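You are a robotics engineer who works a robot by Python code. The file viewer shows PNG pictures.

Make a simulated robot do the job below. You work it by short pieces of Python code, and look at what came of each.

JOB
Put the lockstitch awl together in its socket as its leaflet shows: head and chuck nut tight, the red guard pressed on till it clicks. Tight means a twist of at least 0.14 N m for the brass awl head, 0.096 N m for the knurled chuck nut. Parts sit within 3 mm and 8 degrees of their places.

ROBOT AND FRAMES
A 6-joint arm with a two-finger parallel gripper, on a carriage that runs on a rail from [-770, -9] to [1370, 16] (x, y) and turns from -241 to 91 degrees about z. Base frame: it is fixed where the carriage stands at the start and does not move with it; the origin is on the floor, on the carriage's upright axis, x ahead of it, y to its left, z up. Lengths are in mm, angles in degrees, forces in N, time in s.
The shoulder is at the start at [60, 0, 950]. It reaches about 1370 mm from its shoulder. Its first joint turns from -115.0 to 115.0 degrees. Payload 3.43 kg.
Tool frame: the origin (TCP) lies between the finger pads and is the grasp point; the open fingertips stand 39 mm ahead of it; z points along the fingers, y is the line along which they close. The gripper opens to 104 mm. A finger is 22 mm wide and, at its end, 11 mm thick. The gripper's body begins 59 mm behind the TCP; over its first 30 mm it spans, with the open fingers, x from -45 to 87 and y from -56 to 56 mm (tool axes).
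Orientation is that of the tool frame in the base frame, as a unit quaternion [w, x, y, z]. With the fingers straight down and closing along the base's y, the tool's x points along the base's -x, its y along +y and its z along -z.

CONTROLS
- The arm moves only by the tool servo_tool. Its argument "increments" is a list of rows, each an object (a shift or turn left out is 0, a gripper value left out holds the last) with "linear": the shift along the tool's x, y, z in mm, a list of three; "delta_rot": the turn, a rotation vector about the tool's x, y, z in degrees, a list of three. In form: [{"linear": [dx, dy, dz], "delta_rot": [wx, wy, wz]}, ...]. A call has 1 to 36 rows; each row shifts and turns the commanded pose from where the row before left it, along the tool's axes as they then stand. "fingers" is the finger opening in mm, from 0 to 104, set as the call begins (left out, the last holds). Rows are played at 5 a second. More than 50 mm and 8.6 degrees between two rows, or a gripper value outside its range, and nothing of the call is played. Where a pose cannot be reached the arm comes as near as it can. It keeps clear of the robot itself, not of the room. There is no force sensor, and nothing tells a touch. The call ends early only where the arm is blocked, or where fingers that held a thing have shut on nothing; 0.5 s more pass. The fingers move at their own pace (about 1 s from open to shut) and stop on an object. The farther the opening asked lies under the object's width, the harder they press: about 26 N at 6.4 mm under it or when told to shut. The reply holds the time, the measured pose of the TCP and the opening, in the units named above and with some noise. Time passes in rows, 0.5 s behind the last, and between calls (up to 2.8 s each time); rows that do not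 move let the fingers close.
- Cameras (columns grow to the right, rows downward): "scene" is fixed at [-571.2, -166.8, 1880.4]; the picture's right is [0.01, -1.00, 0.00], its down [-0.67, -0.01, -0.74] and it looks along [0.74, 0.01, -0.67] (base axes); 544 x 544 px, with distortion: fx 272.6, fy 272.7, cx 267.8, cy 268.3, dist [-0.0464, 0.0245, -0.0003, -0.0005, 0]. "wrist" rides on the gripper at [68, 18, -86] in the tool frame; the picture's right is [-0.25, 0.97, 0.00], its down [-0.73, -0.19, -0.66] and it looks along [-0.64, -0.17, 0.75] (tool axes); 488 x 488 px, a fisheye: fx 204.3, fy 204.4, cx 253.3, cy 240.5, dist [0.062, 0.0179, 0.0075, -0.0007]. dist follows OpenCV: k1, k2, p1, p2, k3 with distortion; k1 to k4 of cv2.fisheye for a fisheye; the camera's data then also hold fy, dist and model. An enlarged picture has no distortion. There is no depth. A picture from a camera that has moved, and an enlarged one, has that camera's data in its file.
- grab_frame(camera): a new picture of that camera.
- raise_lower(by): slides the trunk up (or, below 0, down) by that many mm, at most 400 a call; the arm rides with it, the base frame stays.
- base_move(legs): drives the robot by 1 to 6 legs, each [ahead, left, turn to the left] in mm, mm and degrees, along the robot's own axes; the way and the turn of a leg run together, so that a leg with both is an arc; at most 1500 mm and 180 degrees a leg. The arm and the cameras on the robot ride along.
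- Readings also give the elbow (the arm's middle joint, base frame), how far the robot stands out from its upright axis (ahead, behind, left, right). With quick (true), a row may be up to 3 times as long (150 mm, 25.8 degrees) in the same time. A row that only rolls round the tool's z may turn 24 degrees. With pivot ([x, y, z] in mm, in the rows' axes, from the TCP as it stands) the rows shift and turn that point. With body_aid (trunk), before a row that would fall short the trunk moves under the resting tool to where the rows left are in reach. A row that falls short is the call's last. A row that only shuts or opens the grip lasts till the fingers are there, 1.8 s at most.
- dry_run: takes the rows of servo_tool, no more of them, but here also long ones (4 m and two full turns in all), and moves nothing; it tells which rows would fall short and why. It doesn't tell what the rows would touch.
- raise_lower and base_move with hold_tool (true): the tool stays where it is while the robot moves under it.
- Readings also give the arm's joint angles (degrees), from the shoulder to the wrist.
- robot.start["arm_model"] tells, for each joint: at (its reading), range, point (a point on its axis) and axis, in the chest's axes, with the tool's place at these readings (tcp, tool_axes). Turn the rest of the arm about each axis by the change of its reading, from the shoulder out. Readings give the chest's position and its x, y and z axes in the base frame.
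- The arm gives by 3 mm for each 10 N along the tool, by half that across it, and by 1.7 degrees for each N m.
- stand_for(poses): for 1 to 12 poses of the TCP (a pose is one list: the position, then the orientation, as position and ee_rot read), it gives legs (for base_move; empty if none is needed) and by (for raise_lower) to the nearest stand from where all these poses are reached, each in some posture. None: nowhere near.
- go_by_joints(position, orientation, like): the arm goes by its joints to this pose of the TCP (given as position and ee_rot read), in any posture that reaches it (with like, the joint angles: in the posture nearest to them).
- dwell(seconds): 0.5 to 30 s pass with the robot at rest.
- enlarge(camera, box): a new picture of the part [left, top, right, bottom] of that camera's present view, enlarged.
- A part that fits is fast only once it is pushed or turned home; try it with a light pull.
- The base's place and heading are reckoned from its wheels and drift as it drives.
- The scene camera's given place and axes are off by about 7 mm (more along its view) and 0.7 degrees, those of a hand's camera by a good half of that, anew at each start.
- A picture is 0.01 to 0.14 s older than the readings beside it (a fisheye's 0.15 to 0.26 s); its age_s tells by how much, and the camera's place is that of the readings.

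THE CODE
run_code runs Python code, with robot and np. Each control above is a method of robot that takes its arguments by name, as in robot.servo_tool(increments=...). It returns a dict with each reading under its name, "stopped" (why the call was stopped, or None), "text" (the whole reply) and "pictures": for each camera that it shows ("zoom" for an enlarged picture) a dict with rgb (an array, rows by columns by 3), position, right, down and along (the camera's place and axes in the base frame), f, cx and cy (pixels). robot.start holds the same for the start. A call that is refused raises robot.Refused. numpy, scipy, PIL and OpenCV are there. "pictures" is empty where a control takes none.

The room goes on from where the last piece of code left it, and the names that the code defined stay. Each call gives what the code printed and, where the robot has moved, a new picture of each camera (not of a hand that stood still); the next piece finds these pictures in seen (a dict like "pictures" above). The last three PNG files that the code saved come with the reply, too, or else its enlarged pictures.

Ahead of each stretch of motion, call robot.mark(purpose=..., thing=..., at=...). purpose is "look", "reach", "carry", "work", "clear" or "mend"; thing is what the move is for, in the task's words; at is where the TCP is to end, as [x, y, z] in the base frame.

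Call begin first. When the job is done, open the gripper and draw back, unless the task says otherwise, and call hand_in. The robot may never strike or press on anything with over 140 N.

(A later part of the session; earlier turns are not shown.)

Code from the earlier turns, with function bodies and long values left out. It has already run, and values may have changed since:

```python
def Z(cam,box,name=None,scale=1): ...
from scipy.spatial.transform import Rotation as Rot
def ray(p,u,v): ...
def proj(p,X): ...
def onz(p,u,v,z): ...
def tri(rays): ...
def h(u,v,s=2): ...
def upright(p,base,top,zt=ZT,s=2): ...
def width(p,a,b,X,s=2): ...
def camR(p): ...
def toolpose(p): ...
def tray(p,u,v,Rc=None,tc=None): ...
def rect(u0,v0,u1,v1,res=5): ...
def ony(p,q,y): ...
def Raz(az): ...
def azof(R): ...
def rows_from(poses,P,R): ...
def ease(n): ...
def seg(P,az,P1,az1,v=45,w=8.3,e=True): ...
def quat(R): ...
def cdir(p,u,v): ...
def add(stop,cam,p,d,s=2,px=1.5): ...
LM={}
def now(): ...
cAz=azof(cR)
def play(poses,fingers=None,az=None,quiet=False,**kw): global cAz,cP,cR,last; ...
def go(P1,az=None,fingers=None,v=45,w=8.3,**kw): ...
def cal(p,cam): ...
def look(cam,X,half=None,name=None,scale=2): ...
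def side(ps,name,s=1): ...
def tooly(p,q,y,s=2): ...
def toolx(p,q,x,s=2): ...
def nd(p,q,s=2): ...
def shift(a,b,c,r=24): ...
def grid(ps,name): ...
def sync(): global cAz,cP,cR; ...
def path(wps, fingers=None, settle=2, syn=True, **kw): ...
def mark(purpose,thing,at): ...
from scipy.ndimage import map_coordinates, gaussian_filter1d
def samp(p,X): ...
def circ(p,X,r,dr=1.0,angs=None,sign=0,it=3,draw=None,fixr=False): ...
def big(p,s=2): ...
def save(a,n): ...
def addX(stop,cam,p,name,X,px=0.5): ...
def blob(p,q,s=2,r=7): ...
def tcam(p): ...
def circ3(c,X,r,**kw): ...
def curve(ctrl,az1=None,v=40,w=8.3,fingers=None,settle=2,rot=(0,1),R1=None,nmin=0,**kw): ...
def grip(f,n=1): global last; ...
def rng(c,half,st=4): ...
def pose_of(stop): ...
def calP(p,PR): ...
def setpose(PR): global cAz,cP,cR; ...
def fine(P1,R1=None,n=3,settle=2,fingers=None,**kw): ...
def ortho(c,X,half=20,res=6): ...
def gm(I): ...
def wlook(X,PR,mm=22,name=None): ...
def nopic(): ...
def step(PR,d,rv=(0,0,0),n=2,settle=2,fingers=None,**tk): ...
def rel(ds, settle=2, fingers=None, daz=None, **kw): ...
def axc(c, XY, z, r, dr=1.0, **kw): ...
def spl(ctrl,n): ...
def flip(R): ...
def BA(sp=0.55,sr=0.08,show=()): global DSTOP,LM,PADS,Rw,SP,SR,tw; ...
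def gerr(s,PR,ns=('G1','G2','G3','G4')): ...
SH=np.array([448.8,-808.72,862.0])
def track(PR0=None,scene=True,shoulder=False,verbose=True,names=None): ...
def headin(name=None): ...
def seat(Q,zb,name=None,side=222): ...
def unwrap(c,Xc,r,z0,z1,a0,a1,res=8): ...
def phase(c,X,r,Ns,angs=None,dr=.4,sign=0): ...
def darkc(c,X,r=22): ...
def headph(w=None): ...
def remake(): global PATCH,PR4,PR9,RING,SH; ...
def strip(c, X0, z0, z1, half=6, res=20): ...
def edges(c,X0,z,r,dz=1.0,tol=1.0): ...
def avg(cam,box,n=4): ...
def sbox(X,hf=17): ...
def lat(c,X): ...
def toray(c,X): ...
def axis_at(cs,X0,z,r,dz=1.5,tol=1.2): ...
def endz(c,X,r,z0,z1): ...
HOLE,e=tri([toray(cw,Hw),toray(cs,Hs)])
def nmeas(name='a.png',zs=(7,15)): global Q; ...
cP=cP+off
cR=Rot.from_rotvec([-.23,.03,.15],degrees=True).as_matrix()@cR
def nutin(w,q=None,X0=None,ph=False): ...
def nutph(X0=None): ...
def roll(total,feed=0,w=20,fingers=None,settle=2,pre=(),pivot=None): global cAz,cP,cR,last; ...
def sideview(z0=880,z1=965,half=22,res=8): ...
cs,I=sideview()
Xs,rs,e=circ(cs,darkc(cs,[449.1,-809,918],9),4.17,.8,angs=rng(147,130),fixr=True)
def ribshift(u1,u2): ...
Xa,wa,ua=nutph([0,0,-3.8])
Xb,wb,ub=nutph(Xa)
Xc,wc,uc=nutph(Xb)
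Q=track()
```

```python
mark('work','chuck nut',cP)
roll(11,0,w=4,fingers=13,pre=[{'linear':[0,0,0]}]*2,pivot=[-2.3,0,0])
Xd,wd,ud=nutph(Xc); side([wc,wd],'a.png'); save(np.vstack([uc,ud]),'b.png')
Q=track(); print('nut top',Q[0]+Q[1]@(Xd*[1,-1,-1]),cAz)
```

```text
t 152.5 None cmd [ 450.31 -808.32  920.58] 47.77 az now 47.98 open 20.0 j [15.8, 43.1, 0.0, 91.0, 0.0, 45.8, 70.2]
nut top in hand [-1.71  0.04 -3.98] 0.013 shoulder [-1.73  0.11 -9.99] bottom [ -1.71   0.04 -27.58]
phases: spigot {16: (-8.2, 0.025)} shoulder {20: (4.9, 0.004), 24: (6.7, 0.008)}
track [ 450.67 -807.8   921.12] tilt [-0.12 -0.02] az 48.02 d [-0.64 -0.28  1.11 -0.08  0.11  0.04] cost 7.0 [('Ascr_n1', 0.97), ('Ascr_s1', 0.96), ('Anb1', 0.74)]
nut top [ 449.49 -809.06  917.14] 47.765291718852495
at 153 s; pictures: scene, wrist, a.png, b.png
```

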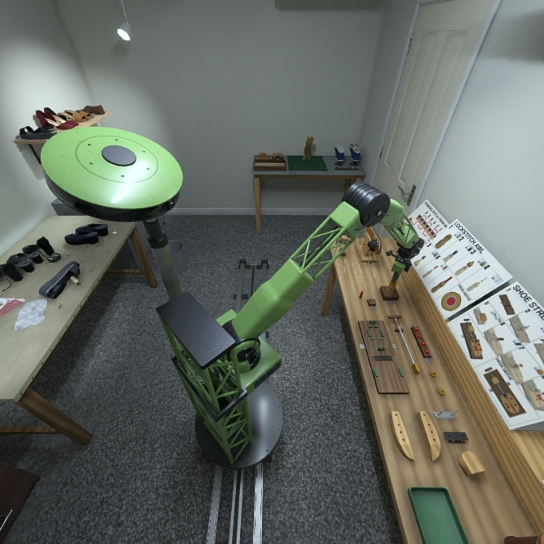

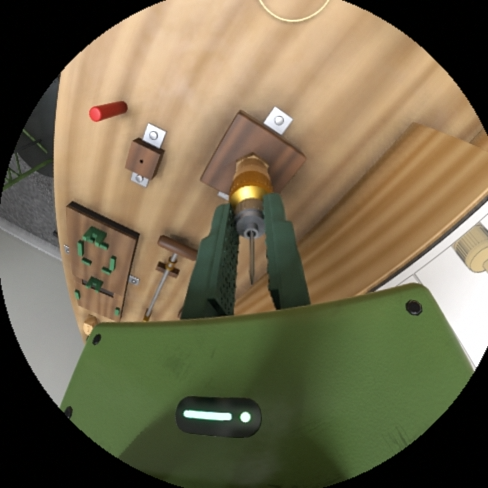

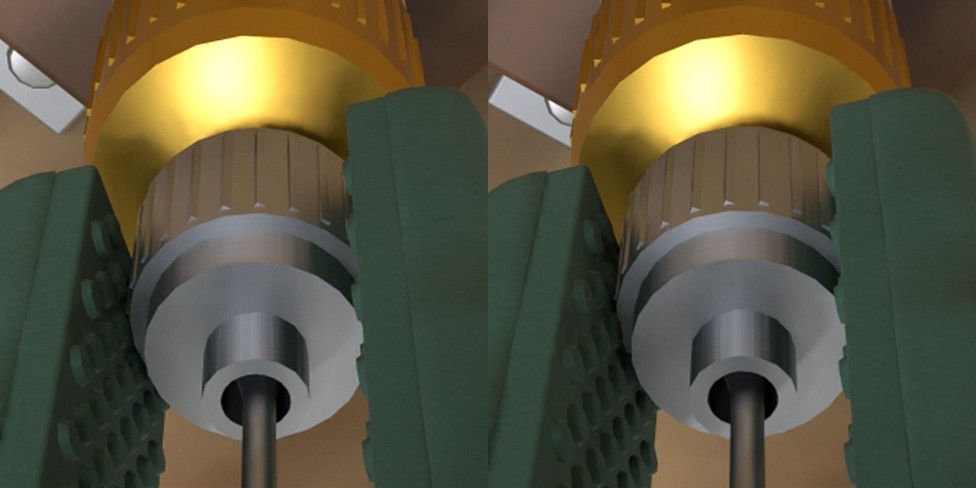

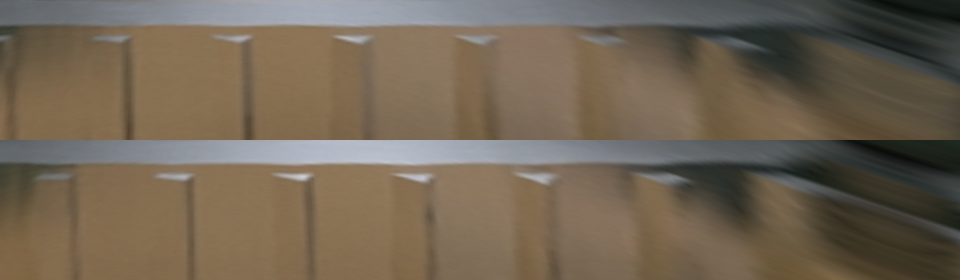

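```python
mark('clear','chuck nut',cP+[0,0,70]); grip(27)
tgt=np.array([LM['guard'][0],LM['guard'][1],826.]); mark('reach','red guard',tgt)
P0=cP.copy(); a0=cAz; n=13
ctrl=[P0,P0+[0,0,50],P0+[0,0,100],[tgt[0],tgt[1],990],tgt]
ps=[(p,Raz(a0+(57-a0)*s)) for p,s in zip(spl(ctrl,n),ease(n))]
clr=max(np.hypot(*(p-P0)[:2]) for p in spl(ctrl,200)[:70] if p[2]<985); print(clr); assert clr<3
r=play(ps+[ps[-1]]*2,None,57)
Q=track(names=['Bscr_n1'])
w14=Z('wrist',[205,160,305,260]); cs,I=sideview(); side([w14,I[60:548]],'a.png'); look('scene',[440,-740,880],30,'b.png',1)
c=tcam(w14); print([(z,edges(c,[0,0,0],z,7.15,2,2.5)) for z in (-8,-20,-32)],Q[1].T@(LM['guard']-Q[0]))
```

```text
t 153.3 open 27.1 None [ 450.77 -807.33  921.43]
2.5421149729252077e-13
t 156.5 stop None cmd [ 429.52 -650.78  826.  ] cam-cmd [0.97 1.04 0.36] read-cmd [ 1.38 -0.22 -1.3 ] rot err [ 0.12  0.38 -0.36] open 27.1 j [11.2, 41.1, 0.0, 114.2, -0.5, 24.8, 66.5] chest [-0.1, -0.0, 949.7]
lost Bscr_n1 0.19916609
track [ 430.59 -650.2   826.64] tilt [0.11 0.39] az 56.65 d [ 0.09 -0.46  0.28 -0.01  0.    0.02] cost 2.0 []
[(-8, (0.54, 7.08)), (-20, (0.48, 7.06)), (-32, (0.46, 7.06))] [-1.07 -0.59 -2.29]
at 157 s; pictures: scene, wrist, a.png, b.png
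```

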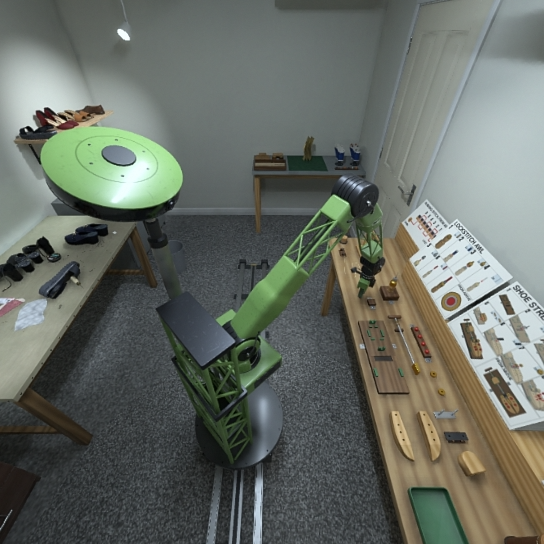

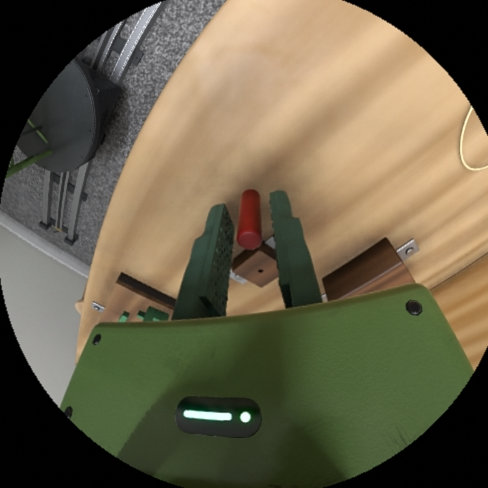

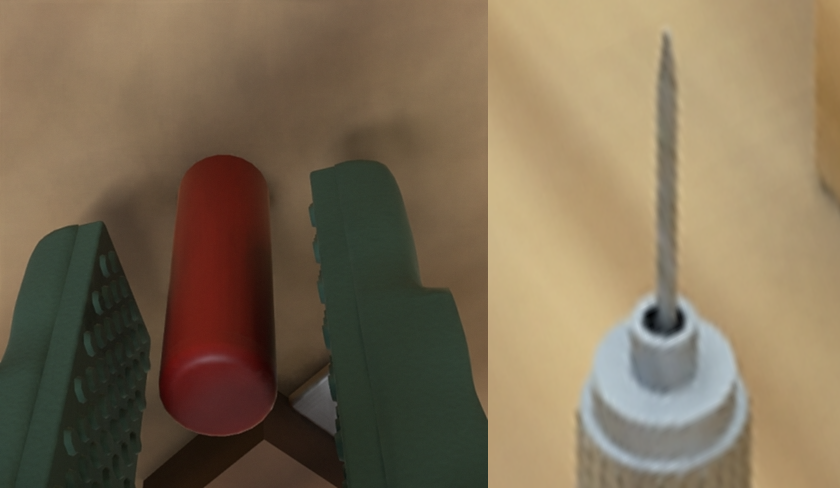

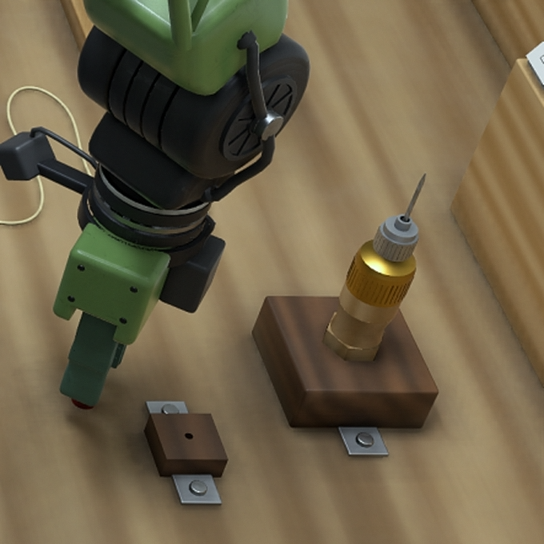

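```python
mark('reach','red guard',cP+cR@[-.8,-.6,0])
rel([cR@[-.8,-.6,0]],settle=0,quiet=True,fingers=20)
grip(0)
P0=cP.copy(); tgt=np.array([449.0,-809.3,1008.]); mark('carry','red guard',tgt)
pts=spl([P0+[0,0,5],[P0[0],P0[1],1030],[tgt[0],tgt[1],1035],tgt],12)
assert min(p[2]-47 for p in pts if np.hypot(*(p-tgt)[:2])<45)>959
ps=[(P0+[0,0,5],cR)]+[(p,cR) for p in pts]
r=play(ps+[ps[-1]]*2,None,57)
Q=track()
w15=Z('wrist',[205,150,305,250],'a.png',2); s15=avg('scene',sbox(SH+[0,0,90]),3); side([s15],'b.png')
cw=calP(w15,Q); cs=cal(s15,'scene')
G0=Q[0]+Q[1]@[0,0,40]
print([(z,edges(cw,G0,z,7.07,2,1.5)) for z in (966,972,978)],[(z,edges(cs,G0,z,7.07,1.5,1.5)) for z in (965,969)],G0)
```

```text
t 157.8 open 14.5 None [ 430.17 -650.53  827.13]
t 161.0 stop None cmd [ 449.  -809.3 1008. ] cam-cmd [ 0.89 -0.8   2.  ] read-cmd [ 0.5 -1.1  0.3] rot err [0.04 0.24 0.1 ] open 14.5 j [15.8, 39.1, 0.0, 86.9, -0.3, 54.1, 61.1] chest [-0.2, 0.2, 949.7]
track [ 450.19 -810.19 1008.72] tilt [0.04 0.24] az 57.15 d [ 0.3  -0.09 -1.28  0.    0.    0.04] cost 6.4 [('Ascr_n1', 0.92), ('Ascr_s1', 0.97), ('Anb1', 0.78)]
[(966, (0.22, 6.76)), (972, (0.14, 6.86)), (978, (-0.3, 7.26))] [(965, (0.38, 7.08)), (969, (0.38, 7.04))] [ 450.02 -810.16  968.72]
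at 161 s; pictures: scene, wrist, a.png, b.png
```

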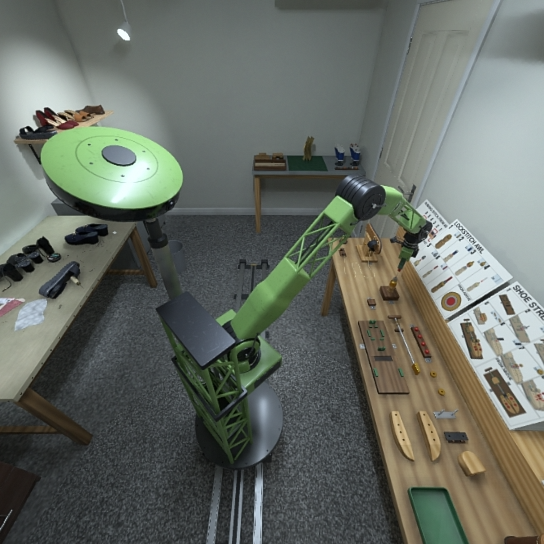

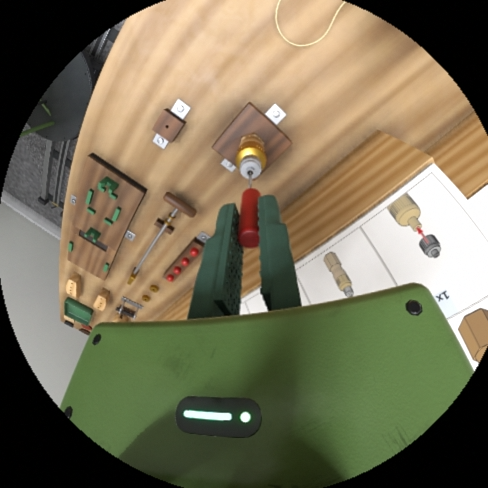

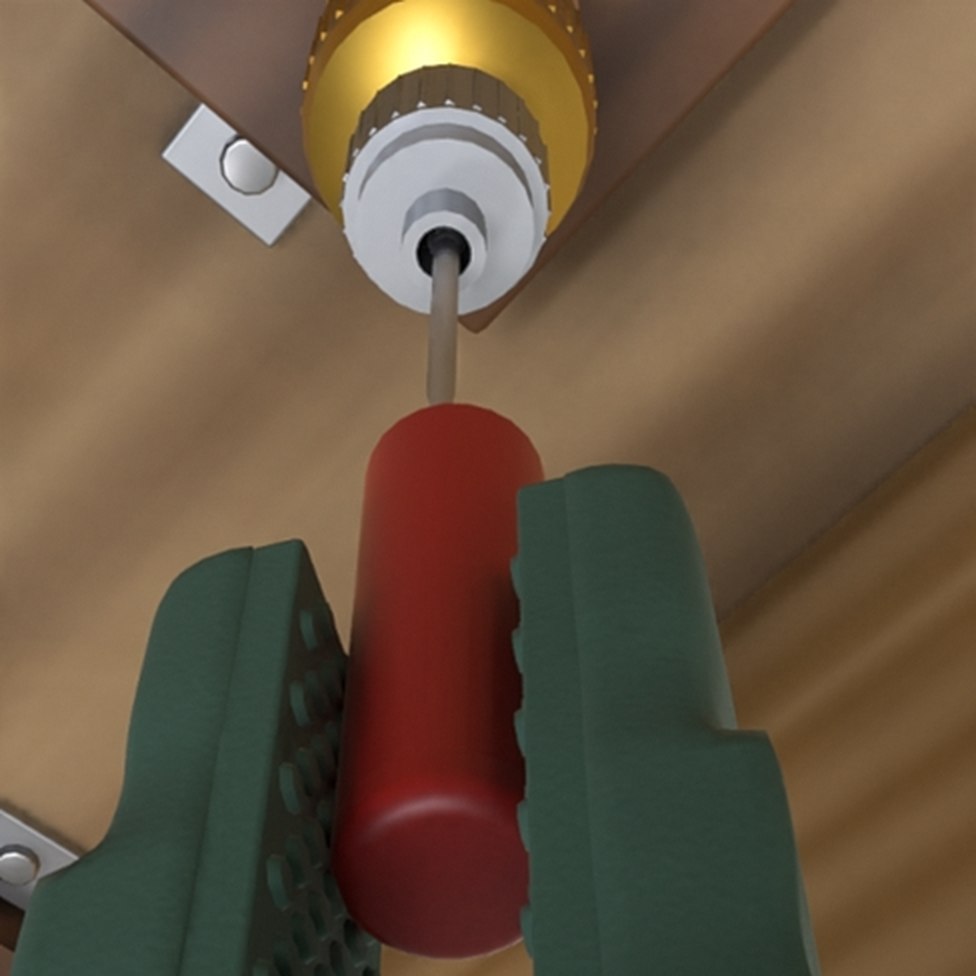

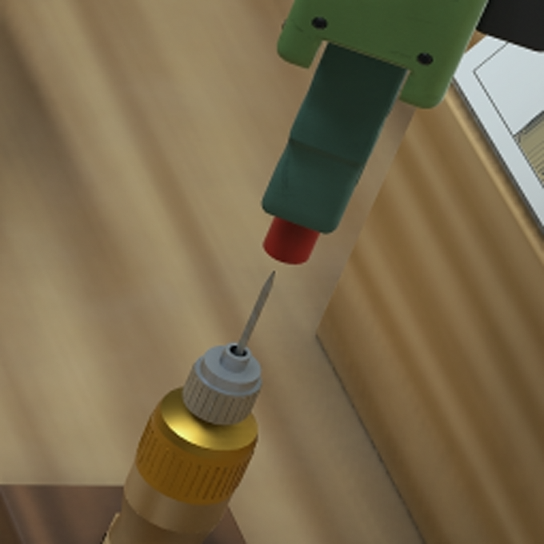

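```python
Gw,rw,e=circ(cw,[449.8,-810.5,962.5],7.0,.8,angs=rng(42,75),fixr=True); Gs,rs,e2=circ(cs,[449.8,-810.5,962.5],7.0,.8,angs=rng(147,80),fixr=True)
GM,e3=tri([toray(cw,Gw),toray(cs,Gs)]); print('mouth',GM,e,e2,e3)
Nw,rw,e=circ(cw,onz(cw,*h(444,253),917.4),2.725,.5,angs=rng(42,130),sign=1,fixr=True); Ns,rs,e2=circ(cs,darkc(cs,[449.1,-809,917.5],9),2.725,.6,angs=rng(147,130),sign=1,fixr=True)
NT,e3=tri([toray(cw,Nw),toray(cs,Ns)]); print('spigot',NT,e,e2,e3)
GB=Q[1].T@(GM-Q[0]); print(GB)
assert np.linalg.norm(NT-[449.1,-809,917.4])<1.0 and np.linalg.norm(GB-[-.3,0,46.2])<1.2
setpose(Q); R1=Rot.from_rotvec([0,-.2,0],degrees=True).as_matrix()@cR; tgt=NT+[0,0,2.5]-R1@GB; mark('carry','red guard',tgt)
fine(tgt,R1,7)
Q=track(); print('mouth - spigot',Q[0]+Q[1]@GB-NT)
w=Z('wrist',[205,150,305,250]); cs,I=sideview(); side([w,I[100:588]],'a.png')
```

```text
mouth [ 449.8  -810.55  962.42] 0.03812834745201421 0.11770591249521623 [0.05, 0.05]
spigot [ 449.1  -808.94  917.57] 0.03587378898166316 0.12097780589749219 [0.01, 0.01]
[-0.44  0.05 46.3 ]
t 162.8 stop None cmd [ 449.33 -808.58  966.37] cam-cmd [-1.08  1.69  0.82] read-cmd [-1.83  0.58 -0.47] rot err [ 0.01 -0.24 -0.04] open 14.5 j [16.0, 40.7, 0.0, 89.6, 0.3, 49.7, 60.6] chest [-0.2, 0.2, 949.7]
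track [ 448.18 -807.04  966.28] tilt [ 0.1  -0.21] az 57.14 d [-0.07 -0.15 -0.91  0.05 -0.01  0.04] cost 3.5 [('Ascr_n1', 0.97), ('Ascr_s1', 0.98), ('Anb1', 0.78)]
mouth - spigot [-0.95  1.59  2.41]
at 163 s; pictures: scene, wrist, a.png
```

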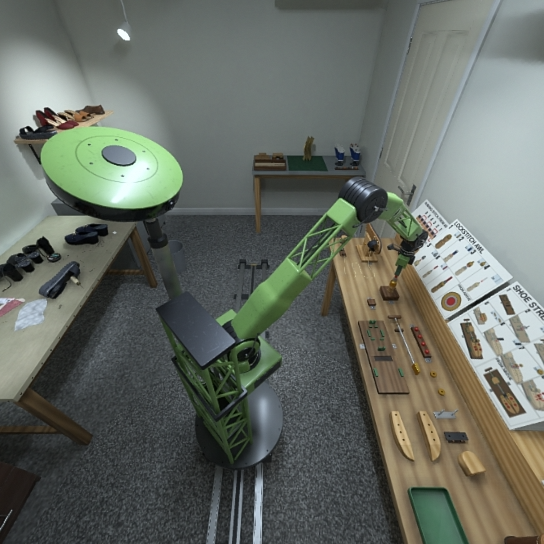

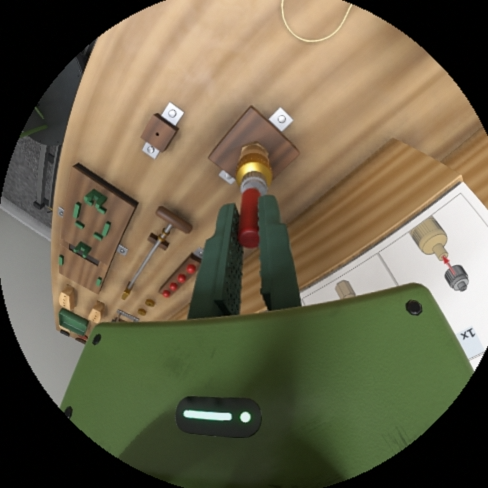

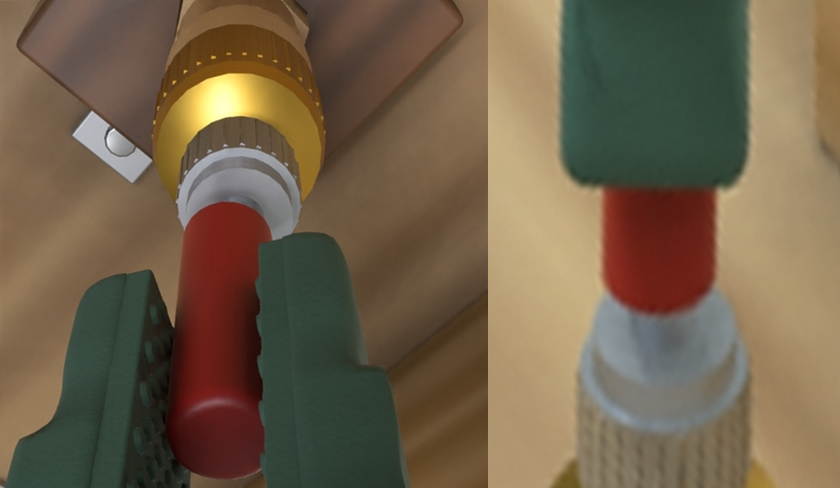

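```python
setpose(Q); mark('carry','red guard',cP+[.9,-1.45,-1.2])
rel([[.45,-.7,-.6],[.9,-1.45,-1.2]])
Q=track(); print('mouth - spigot',Q[0]+Q[1]@GB-NT)
w=Z('wrist',[205,150,305,250]); cs,I=sideview(); side([w,I[100:588]],'a.png')
```

```text
t 163.7 stop None cmd [ 449.08 -808.49  965.08] cam-cmd [0.38 0.77 0.94] read-cmd [ 0.12 -0.61 -0.98] rot err [-0.13  0.08 -0.02] open 14.5 j [16.0, 40.9, 0.0, 89.4, 0.3, 49.7, 60.7] chest [-0.2, 0.2, 949.7]
track [ 449.16 -807.93  964.92] tilt [ 0.09 -0.22] az 57.15 d [-0.3  -0.21 -1.1   0.12 -0.09  0.03] cost 6.2 [('Ascr_n1', 0.97), ('Ascr_s1', 0.98), ('Anb1', 0.77)]
mouth - spigot [0.05 0.68 1.05]
at 164 s; pictures: scene, wrist, a.png
```

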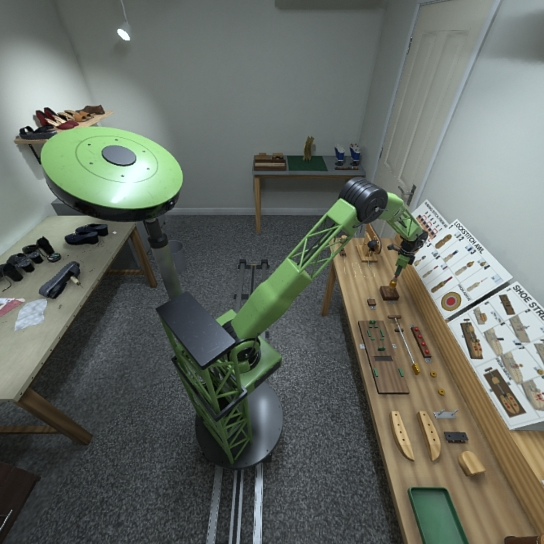

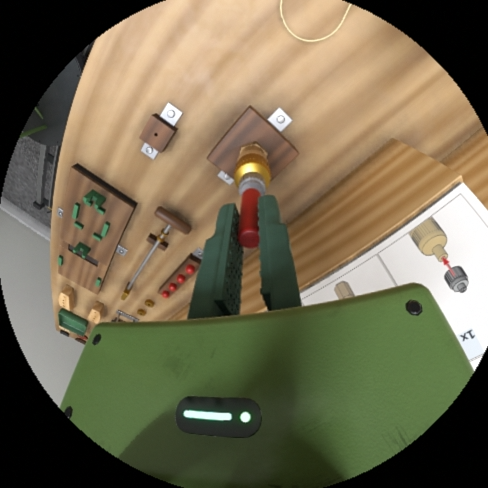

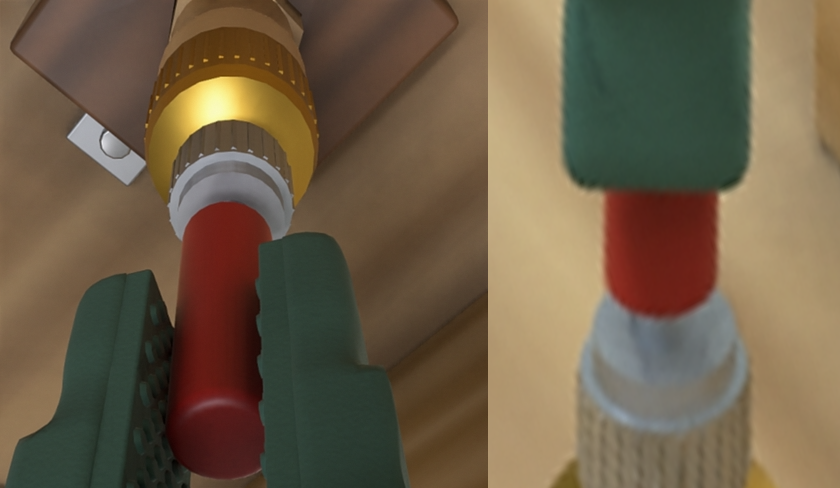

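```python
def gmeas(name='a.png'):
    global Q
    Q=track(); print('mouth - spigot by pose',Q[0]+Q[1]@GB-NT,'give',Q[0]-cP)
    w=Z('wrist',[205,150,305,250]); cs,I=sideview(); side([w,I[130:618]],name)
    J,t,zz,l=strip(cs,NT,885,925,1.5); J=J.mean(1); red=J[:,0]-J[:,2]; g=gaussian_filter1d(red,4,order=1); k=g[:500].argmin()
    lum=gaussian_filter1d(J.sum(1),4,order=1); j=k+15+lum[k+15:k+170].argmin()
    print('guard edge z',round(zz[k],2),'nut edge z',round(zz[j],2),'in hand',circ(tcam(w),GB*[1,-1,-1],7.0,1.0,angs=rng(15,75),fixr=True)[0])
setpose(Q); mark('work','red guard',cP+[0,-.65,-7])
rel([[0,-.65,-.4],[0,-.65,-1.5],[0,-.65,-3.2],[0,-.65,-5.2],[0,-.65,-7]])
gmeas()
```

```text
t 165.2 stop None cmd [ 449.16 -808.58  957.92] cam-cmd [ 1.62 -1.33  1.42] read-cmd [ 0.94 -1.32  0.98] rot err [-0.02  0.09  0.01] open 14.5 j [15.9, 41.3, 0.0, 89.5, 0.3, 49.2, 60.7] chest [-0.2, 0.2, 949.7]
track [ 449.8  -808.93  958.64] tilt [ 0.14 -0.21] az 57.14 d [-0.98  0.98 -0.7   0.07 -0.09 -0.02] cost 7.0 [('Ascr_n1', 0.97), ('Ascr_s1', 0.98), ('Anb1', 0.78)]
mouth - spigot by pose [ 0.68 -0.28 -5.23] give [ 0.64 -0.35  0.72]
guard edge z 907.32 nut edge z 898.88 in hand [ -0.48   0.08 -46.3 ]
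at 165 s; pictures: scene, wrist, a.png
```

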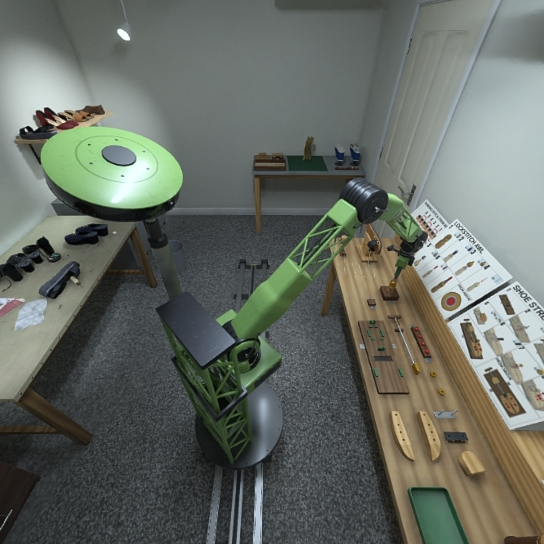

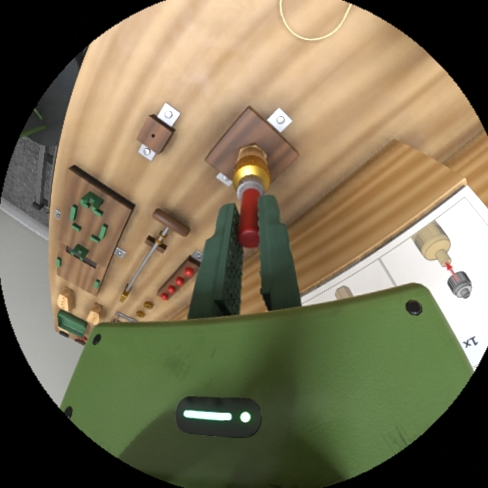

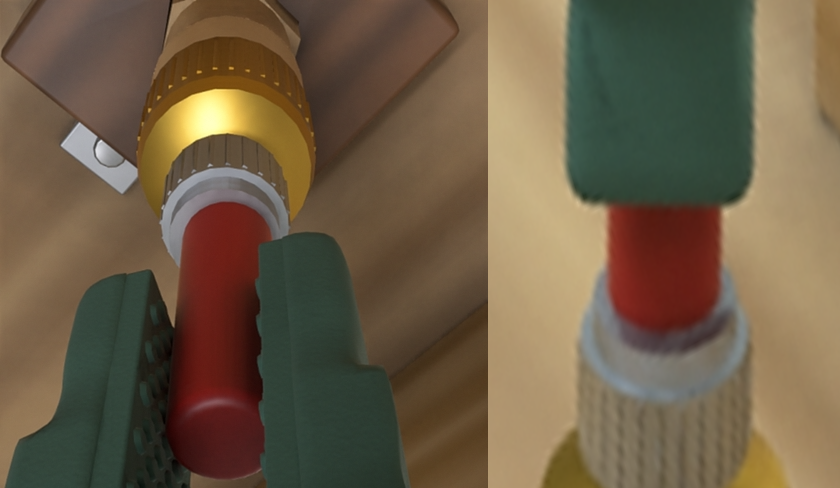

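```python
mark('work','red guard',cP+[-.5,.2,-1])
rel([[-.5,.2,-1.2],[-.5,.2,-3],[-.5,.2,-4.8],[-.5,.2,-6.3],[-.5,.2,-7.5]])
gmeas()
```

```text
t 166.7 stop None cmd [ 448.66 -808.38  950.42] cam-cmd [ 0.03 -0.35  6.8 ] read-cmd [ 1.84 -1.52  7.18] rot err [-0.22  0.11 -0.08] open 14.5 j [16.0, 41.3, 0.0, 89.6, 0.2, 48.9, 60.7] chest [-0.0, 0.3, 950.2]
track [ 449.13 -808.6   957.26] tilt [-0.05 -0.17] az 57.13 d [ 0.44  0.13  0.05  0.09 -0.06  0.06] cost 3.1 [('Ascr_n1', 0.97), ('Ascr_s1', 0.99), ('Anb1', 0.77)]
mouth - spigot by pose [-0.02 -0.09 -6.6 ] give [ 0.47 -0.22  6.85]
guard edge z 905.62 nut edge z 898.12 in hand [ -0.52   0.11 -46.3 ]
at 167 s; pictures: scene, wrist, a.png
```

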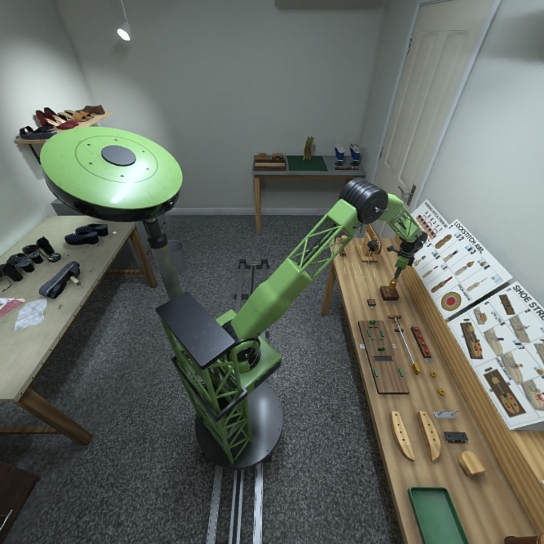

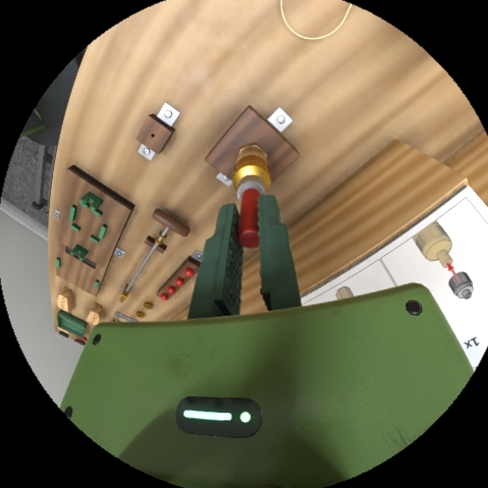

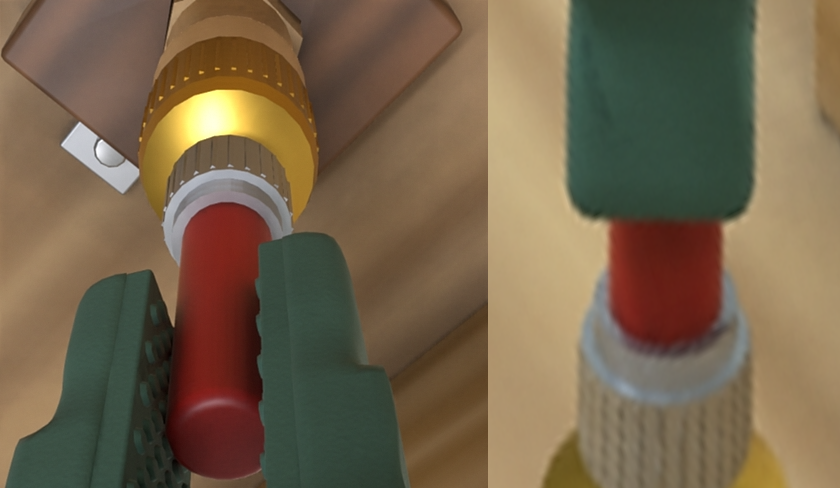

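```python
mark('work','red guard',cP+[0,0,10.5])
rel([[0,0,3],[0,0,6.5],[0,0,9],[0,0,10.5]])
gmeas(); cs,I=sideview(800,930,30,5); save(I,'b.png')
```

```text
t 168.0 stop None cmd [ 448.66 -808.38  960.92] cam-cmd [ 0.55 -1.75  0.17] read-cmd [ 0.04 -0.62 -1.22] rot err [ 0.02  0.07 -0.12] open 14.5 j [16.0, 41.2, 0.0, 89.5, 0.3, 49.4, 60.6] chest [0.5, 0.1, 950.1]
track [ 449.02 -809.23  960.07] tilt [ 0.17 -0.17] az 57.16 d [-0.19  0.9  -1.01  0.07 -0.03  0.13] cost 6.7 [('Ascr_n1', 0.98), ('Ascr_s1', 0.96), ('Anb1', 0.78)]
mouth - spigot by pose [-0.13 -0.55 -3.79] give [ 0.36 -0.85 -0.84]
guard edge z 908.62 nut edge z 901.22 in hand [ -0.52   0.11 -46.3 ]
at 168 s; pictures: scene, wrist, a.png, b.png
```

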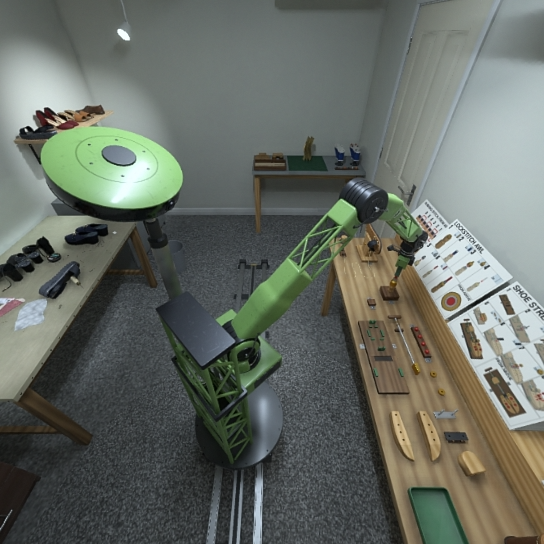

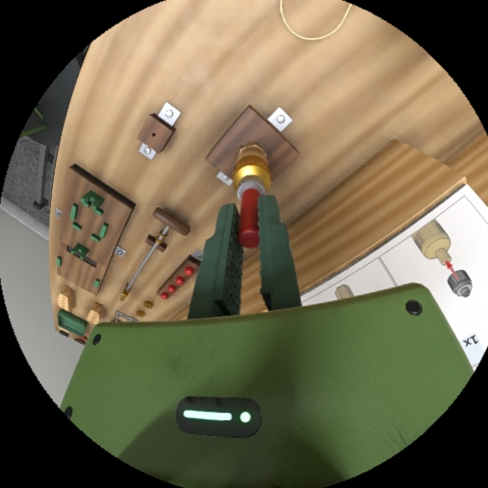

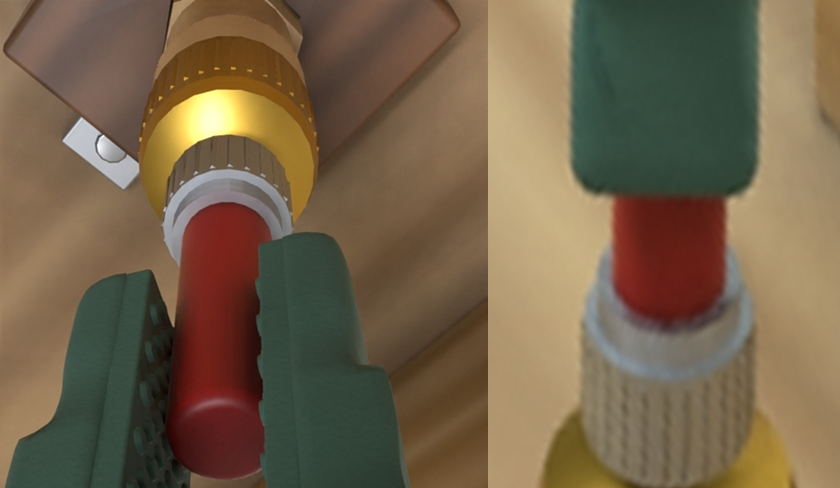

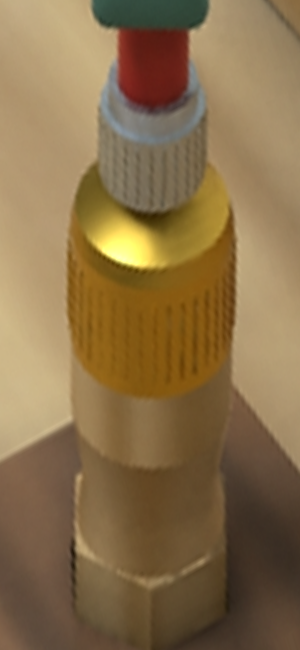

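```python
mark('work','red guard',cP+[0,0,-3.8])
rel([[0,.1,-2],[0,.2,-3.8]],settle=0)
tgt=cP+[-5,75,125]; mark('clear','red guard',tgt)
grip(34)
P0=cP.copy(); ps=[(p,cR) for p in spl([P0,P0+[0,0,45],P0+[0,0,100],tgt],7)]
r=play(ps+[ps[-1]],None)
cs=cal(avg('scene',sbox(SH+[0,0,20],20),3),'scene'); I,t,zz,l=strip(cs,HOLE,790,975,35,5); save(np.clip(I*1.2,0,255).astype(np.uint8),'a.png')
Z('scene',[320,215,420,315],'b.png',2)
```

```text
t 168.6 stop None cmd [ 448.66 -808.18  957.12] cam-cmd [-0.39 -1.05  0.65] read-cmd [ 1.54 -1.92  0.68] rot err [-0.07  0.08 -0.04] open 14.5 j [16.0, 41.3, 0.0, 89.6, 0.3, 49.2, 60.6] chest [0.5, 0.2, 950.1]
t 169.2 open 34.2 None [ 449.52 -809.68  955.96]
t 171.1 stop None cmd [ 443.66 -733.18 1082.12] cam-cmd [ 1.67 -1.3  -1.38] read-cmd [ 1.34 -1.62 -1.52] rot err [ 0.    0.11 -0.64] open 34.2 j [13.7, 31.0, 0.0, 93.4, 0.3, 55.6, 63.5] chest [0.6, 0.2, 950.1]
at 171 s; pictures: scene, wrist, a.png, b.png
```

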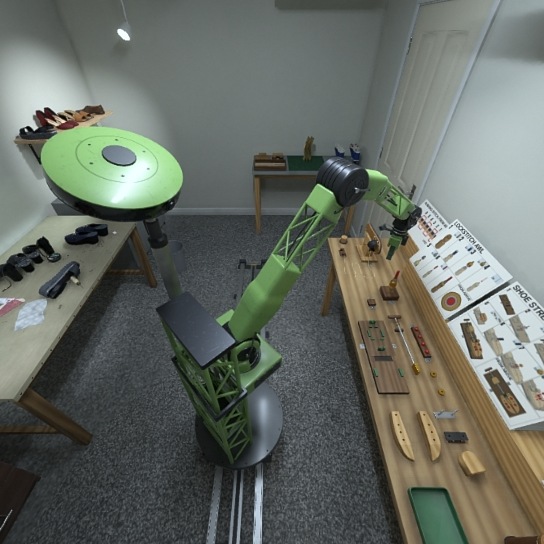

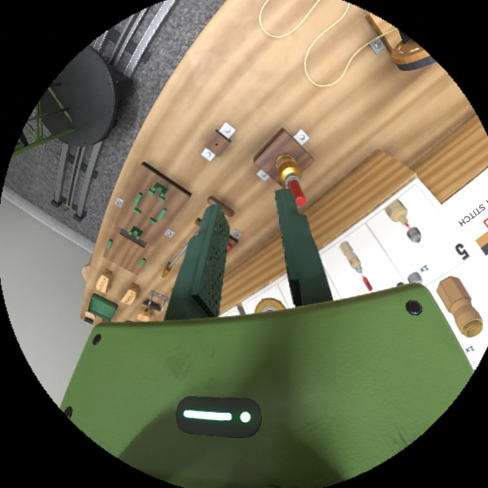

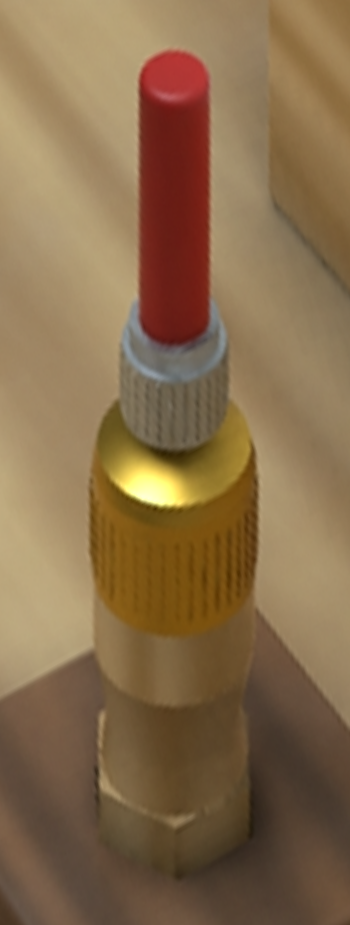

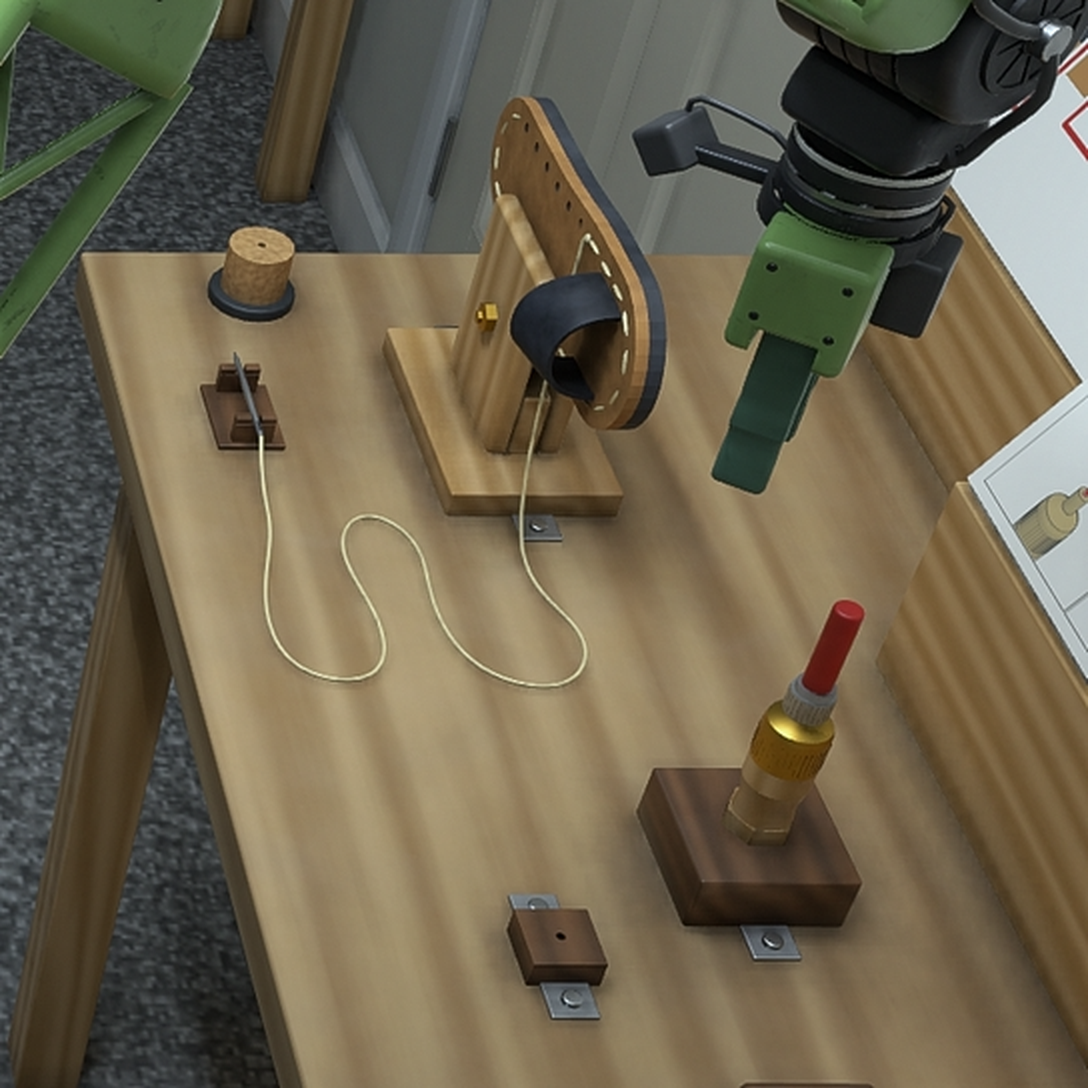

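Request:
hand_in()

```text
Handed in.
```

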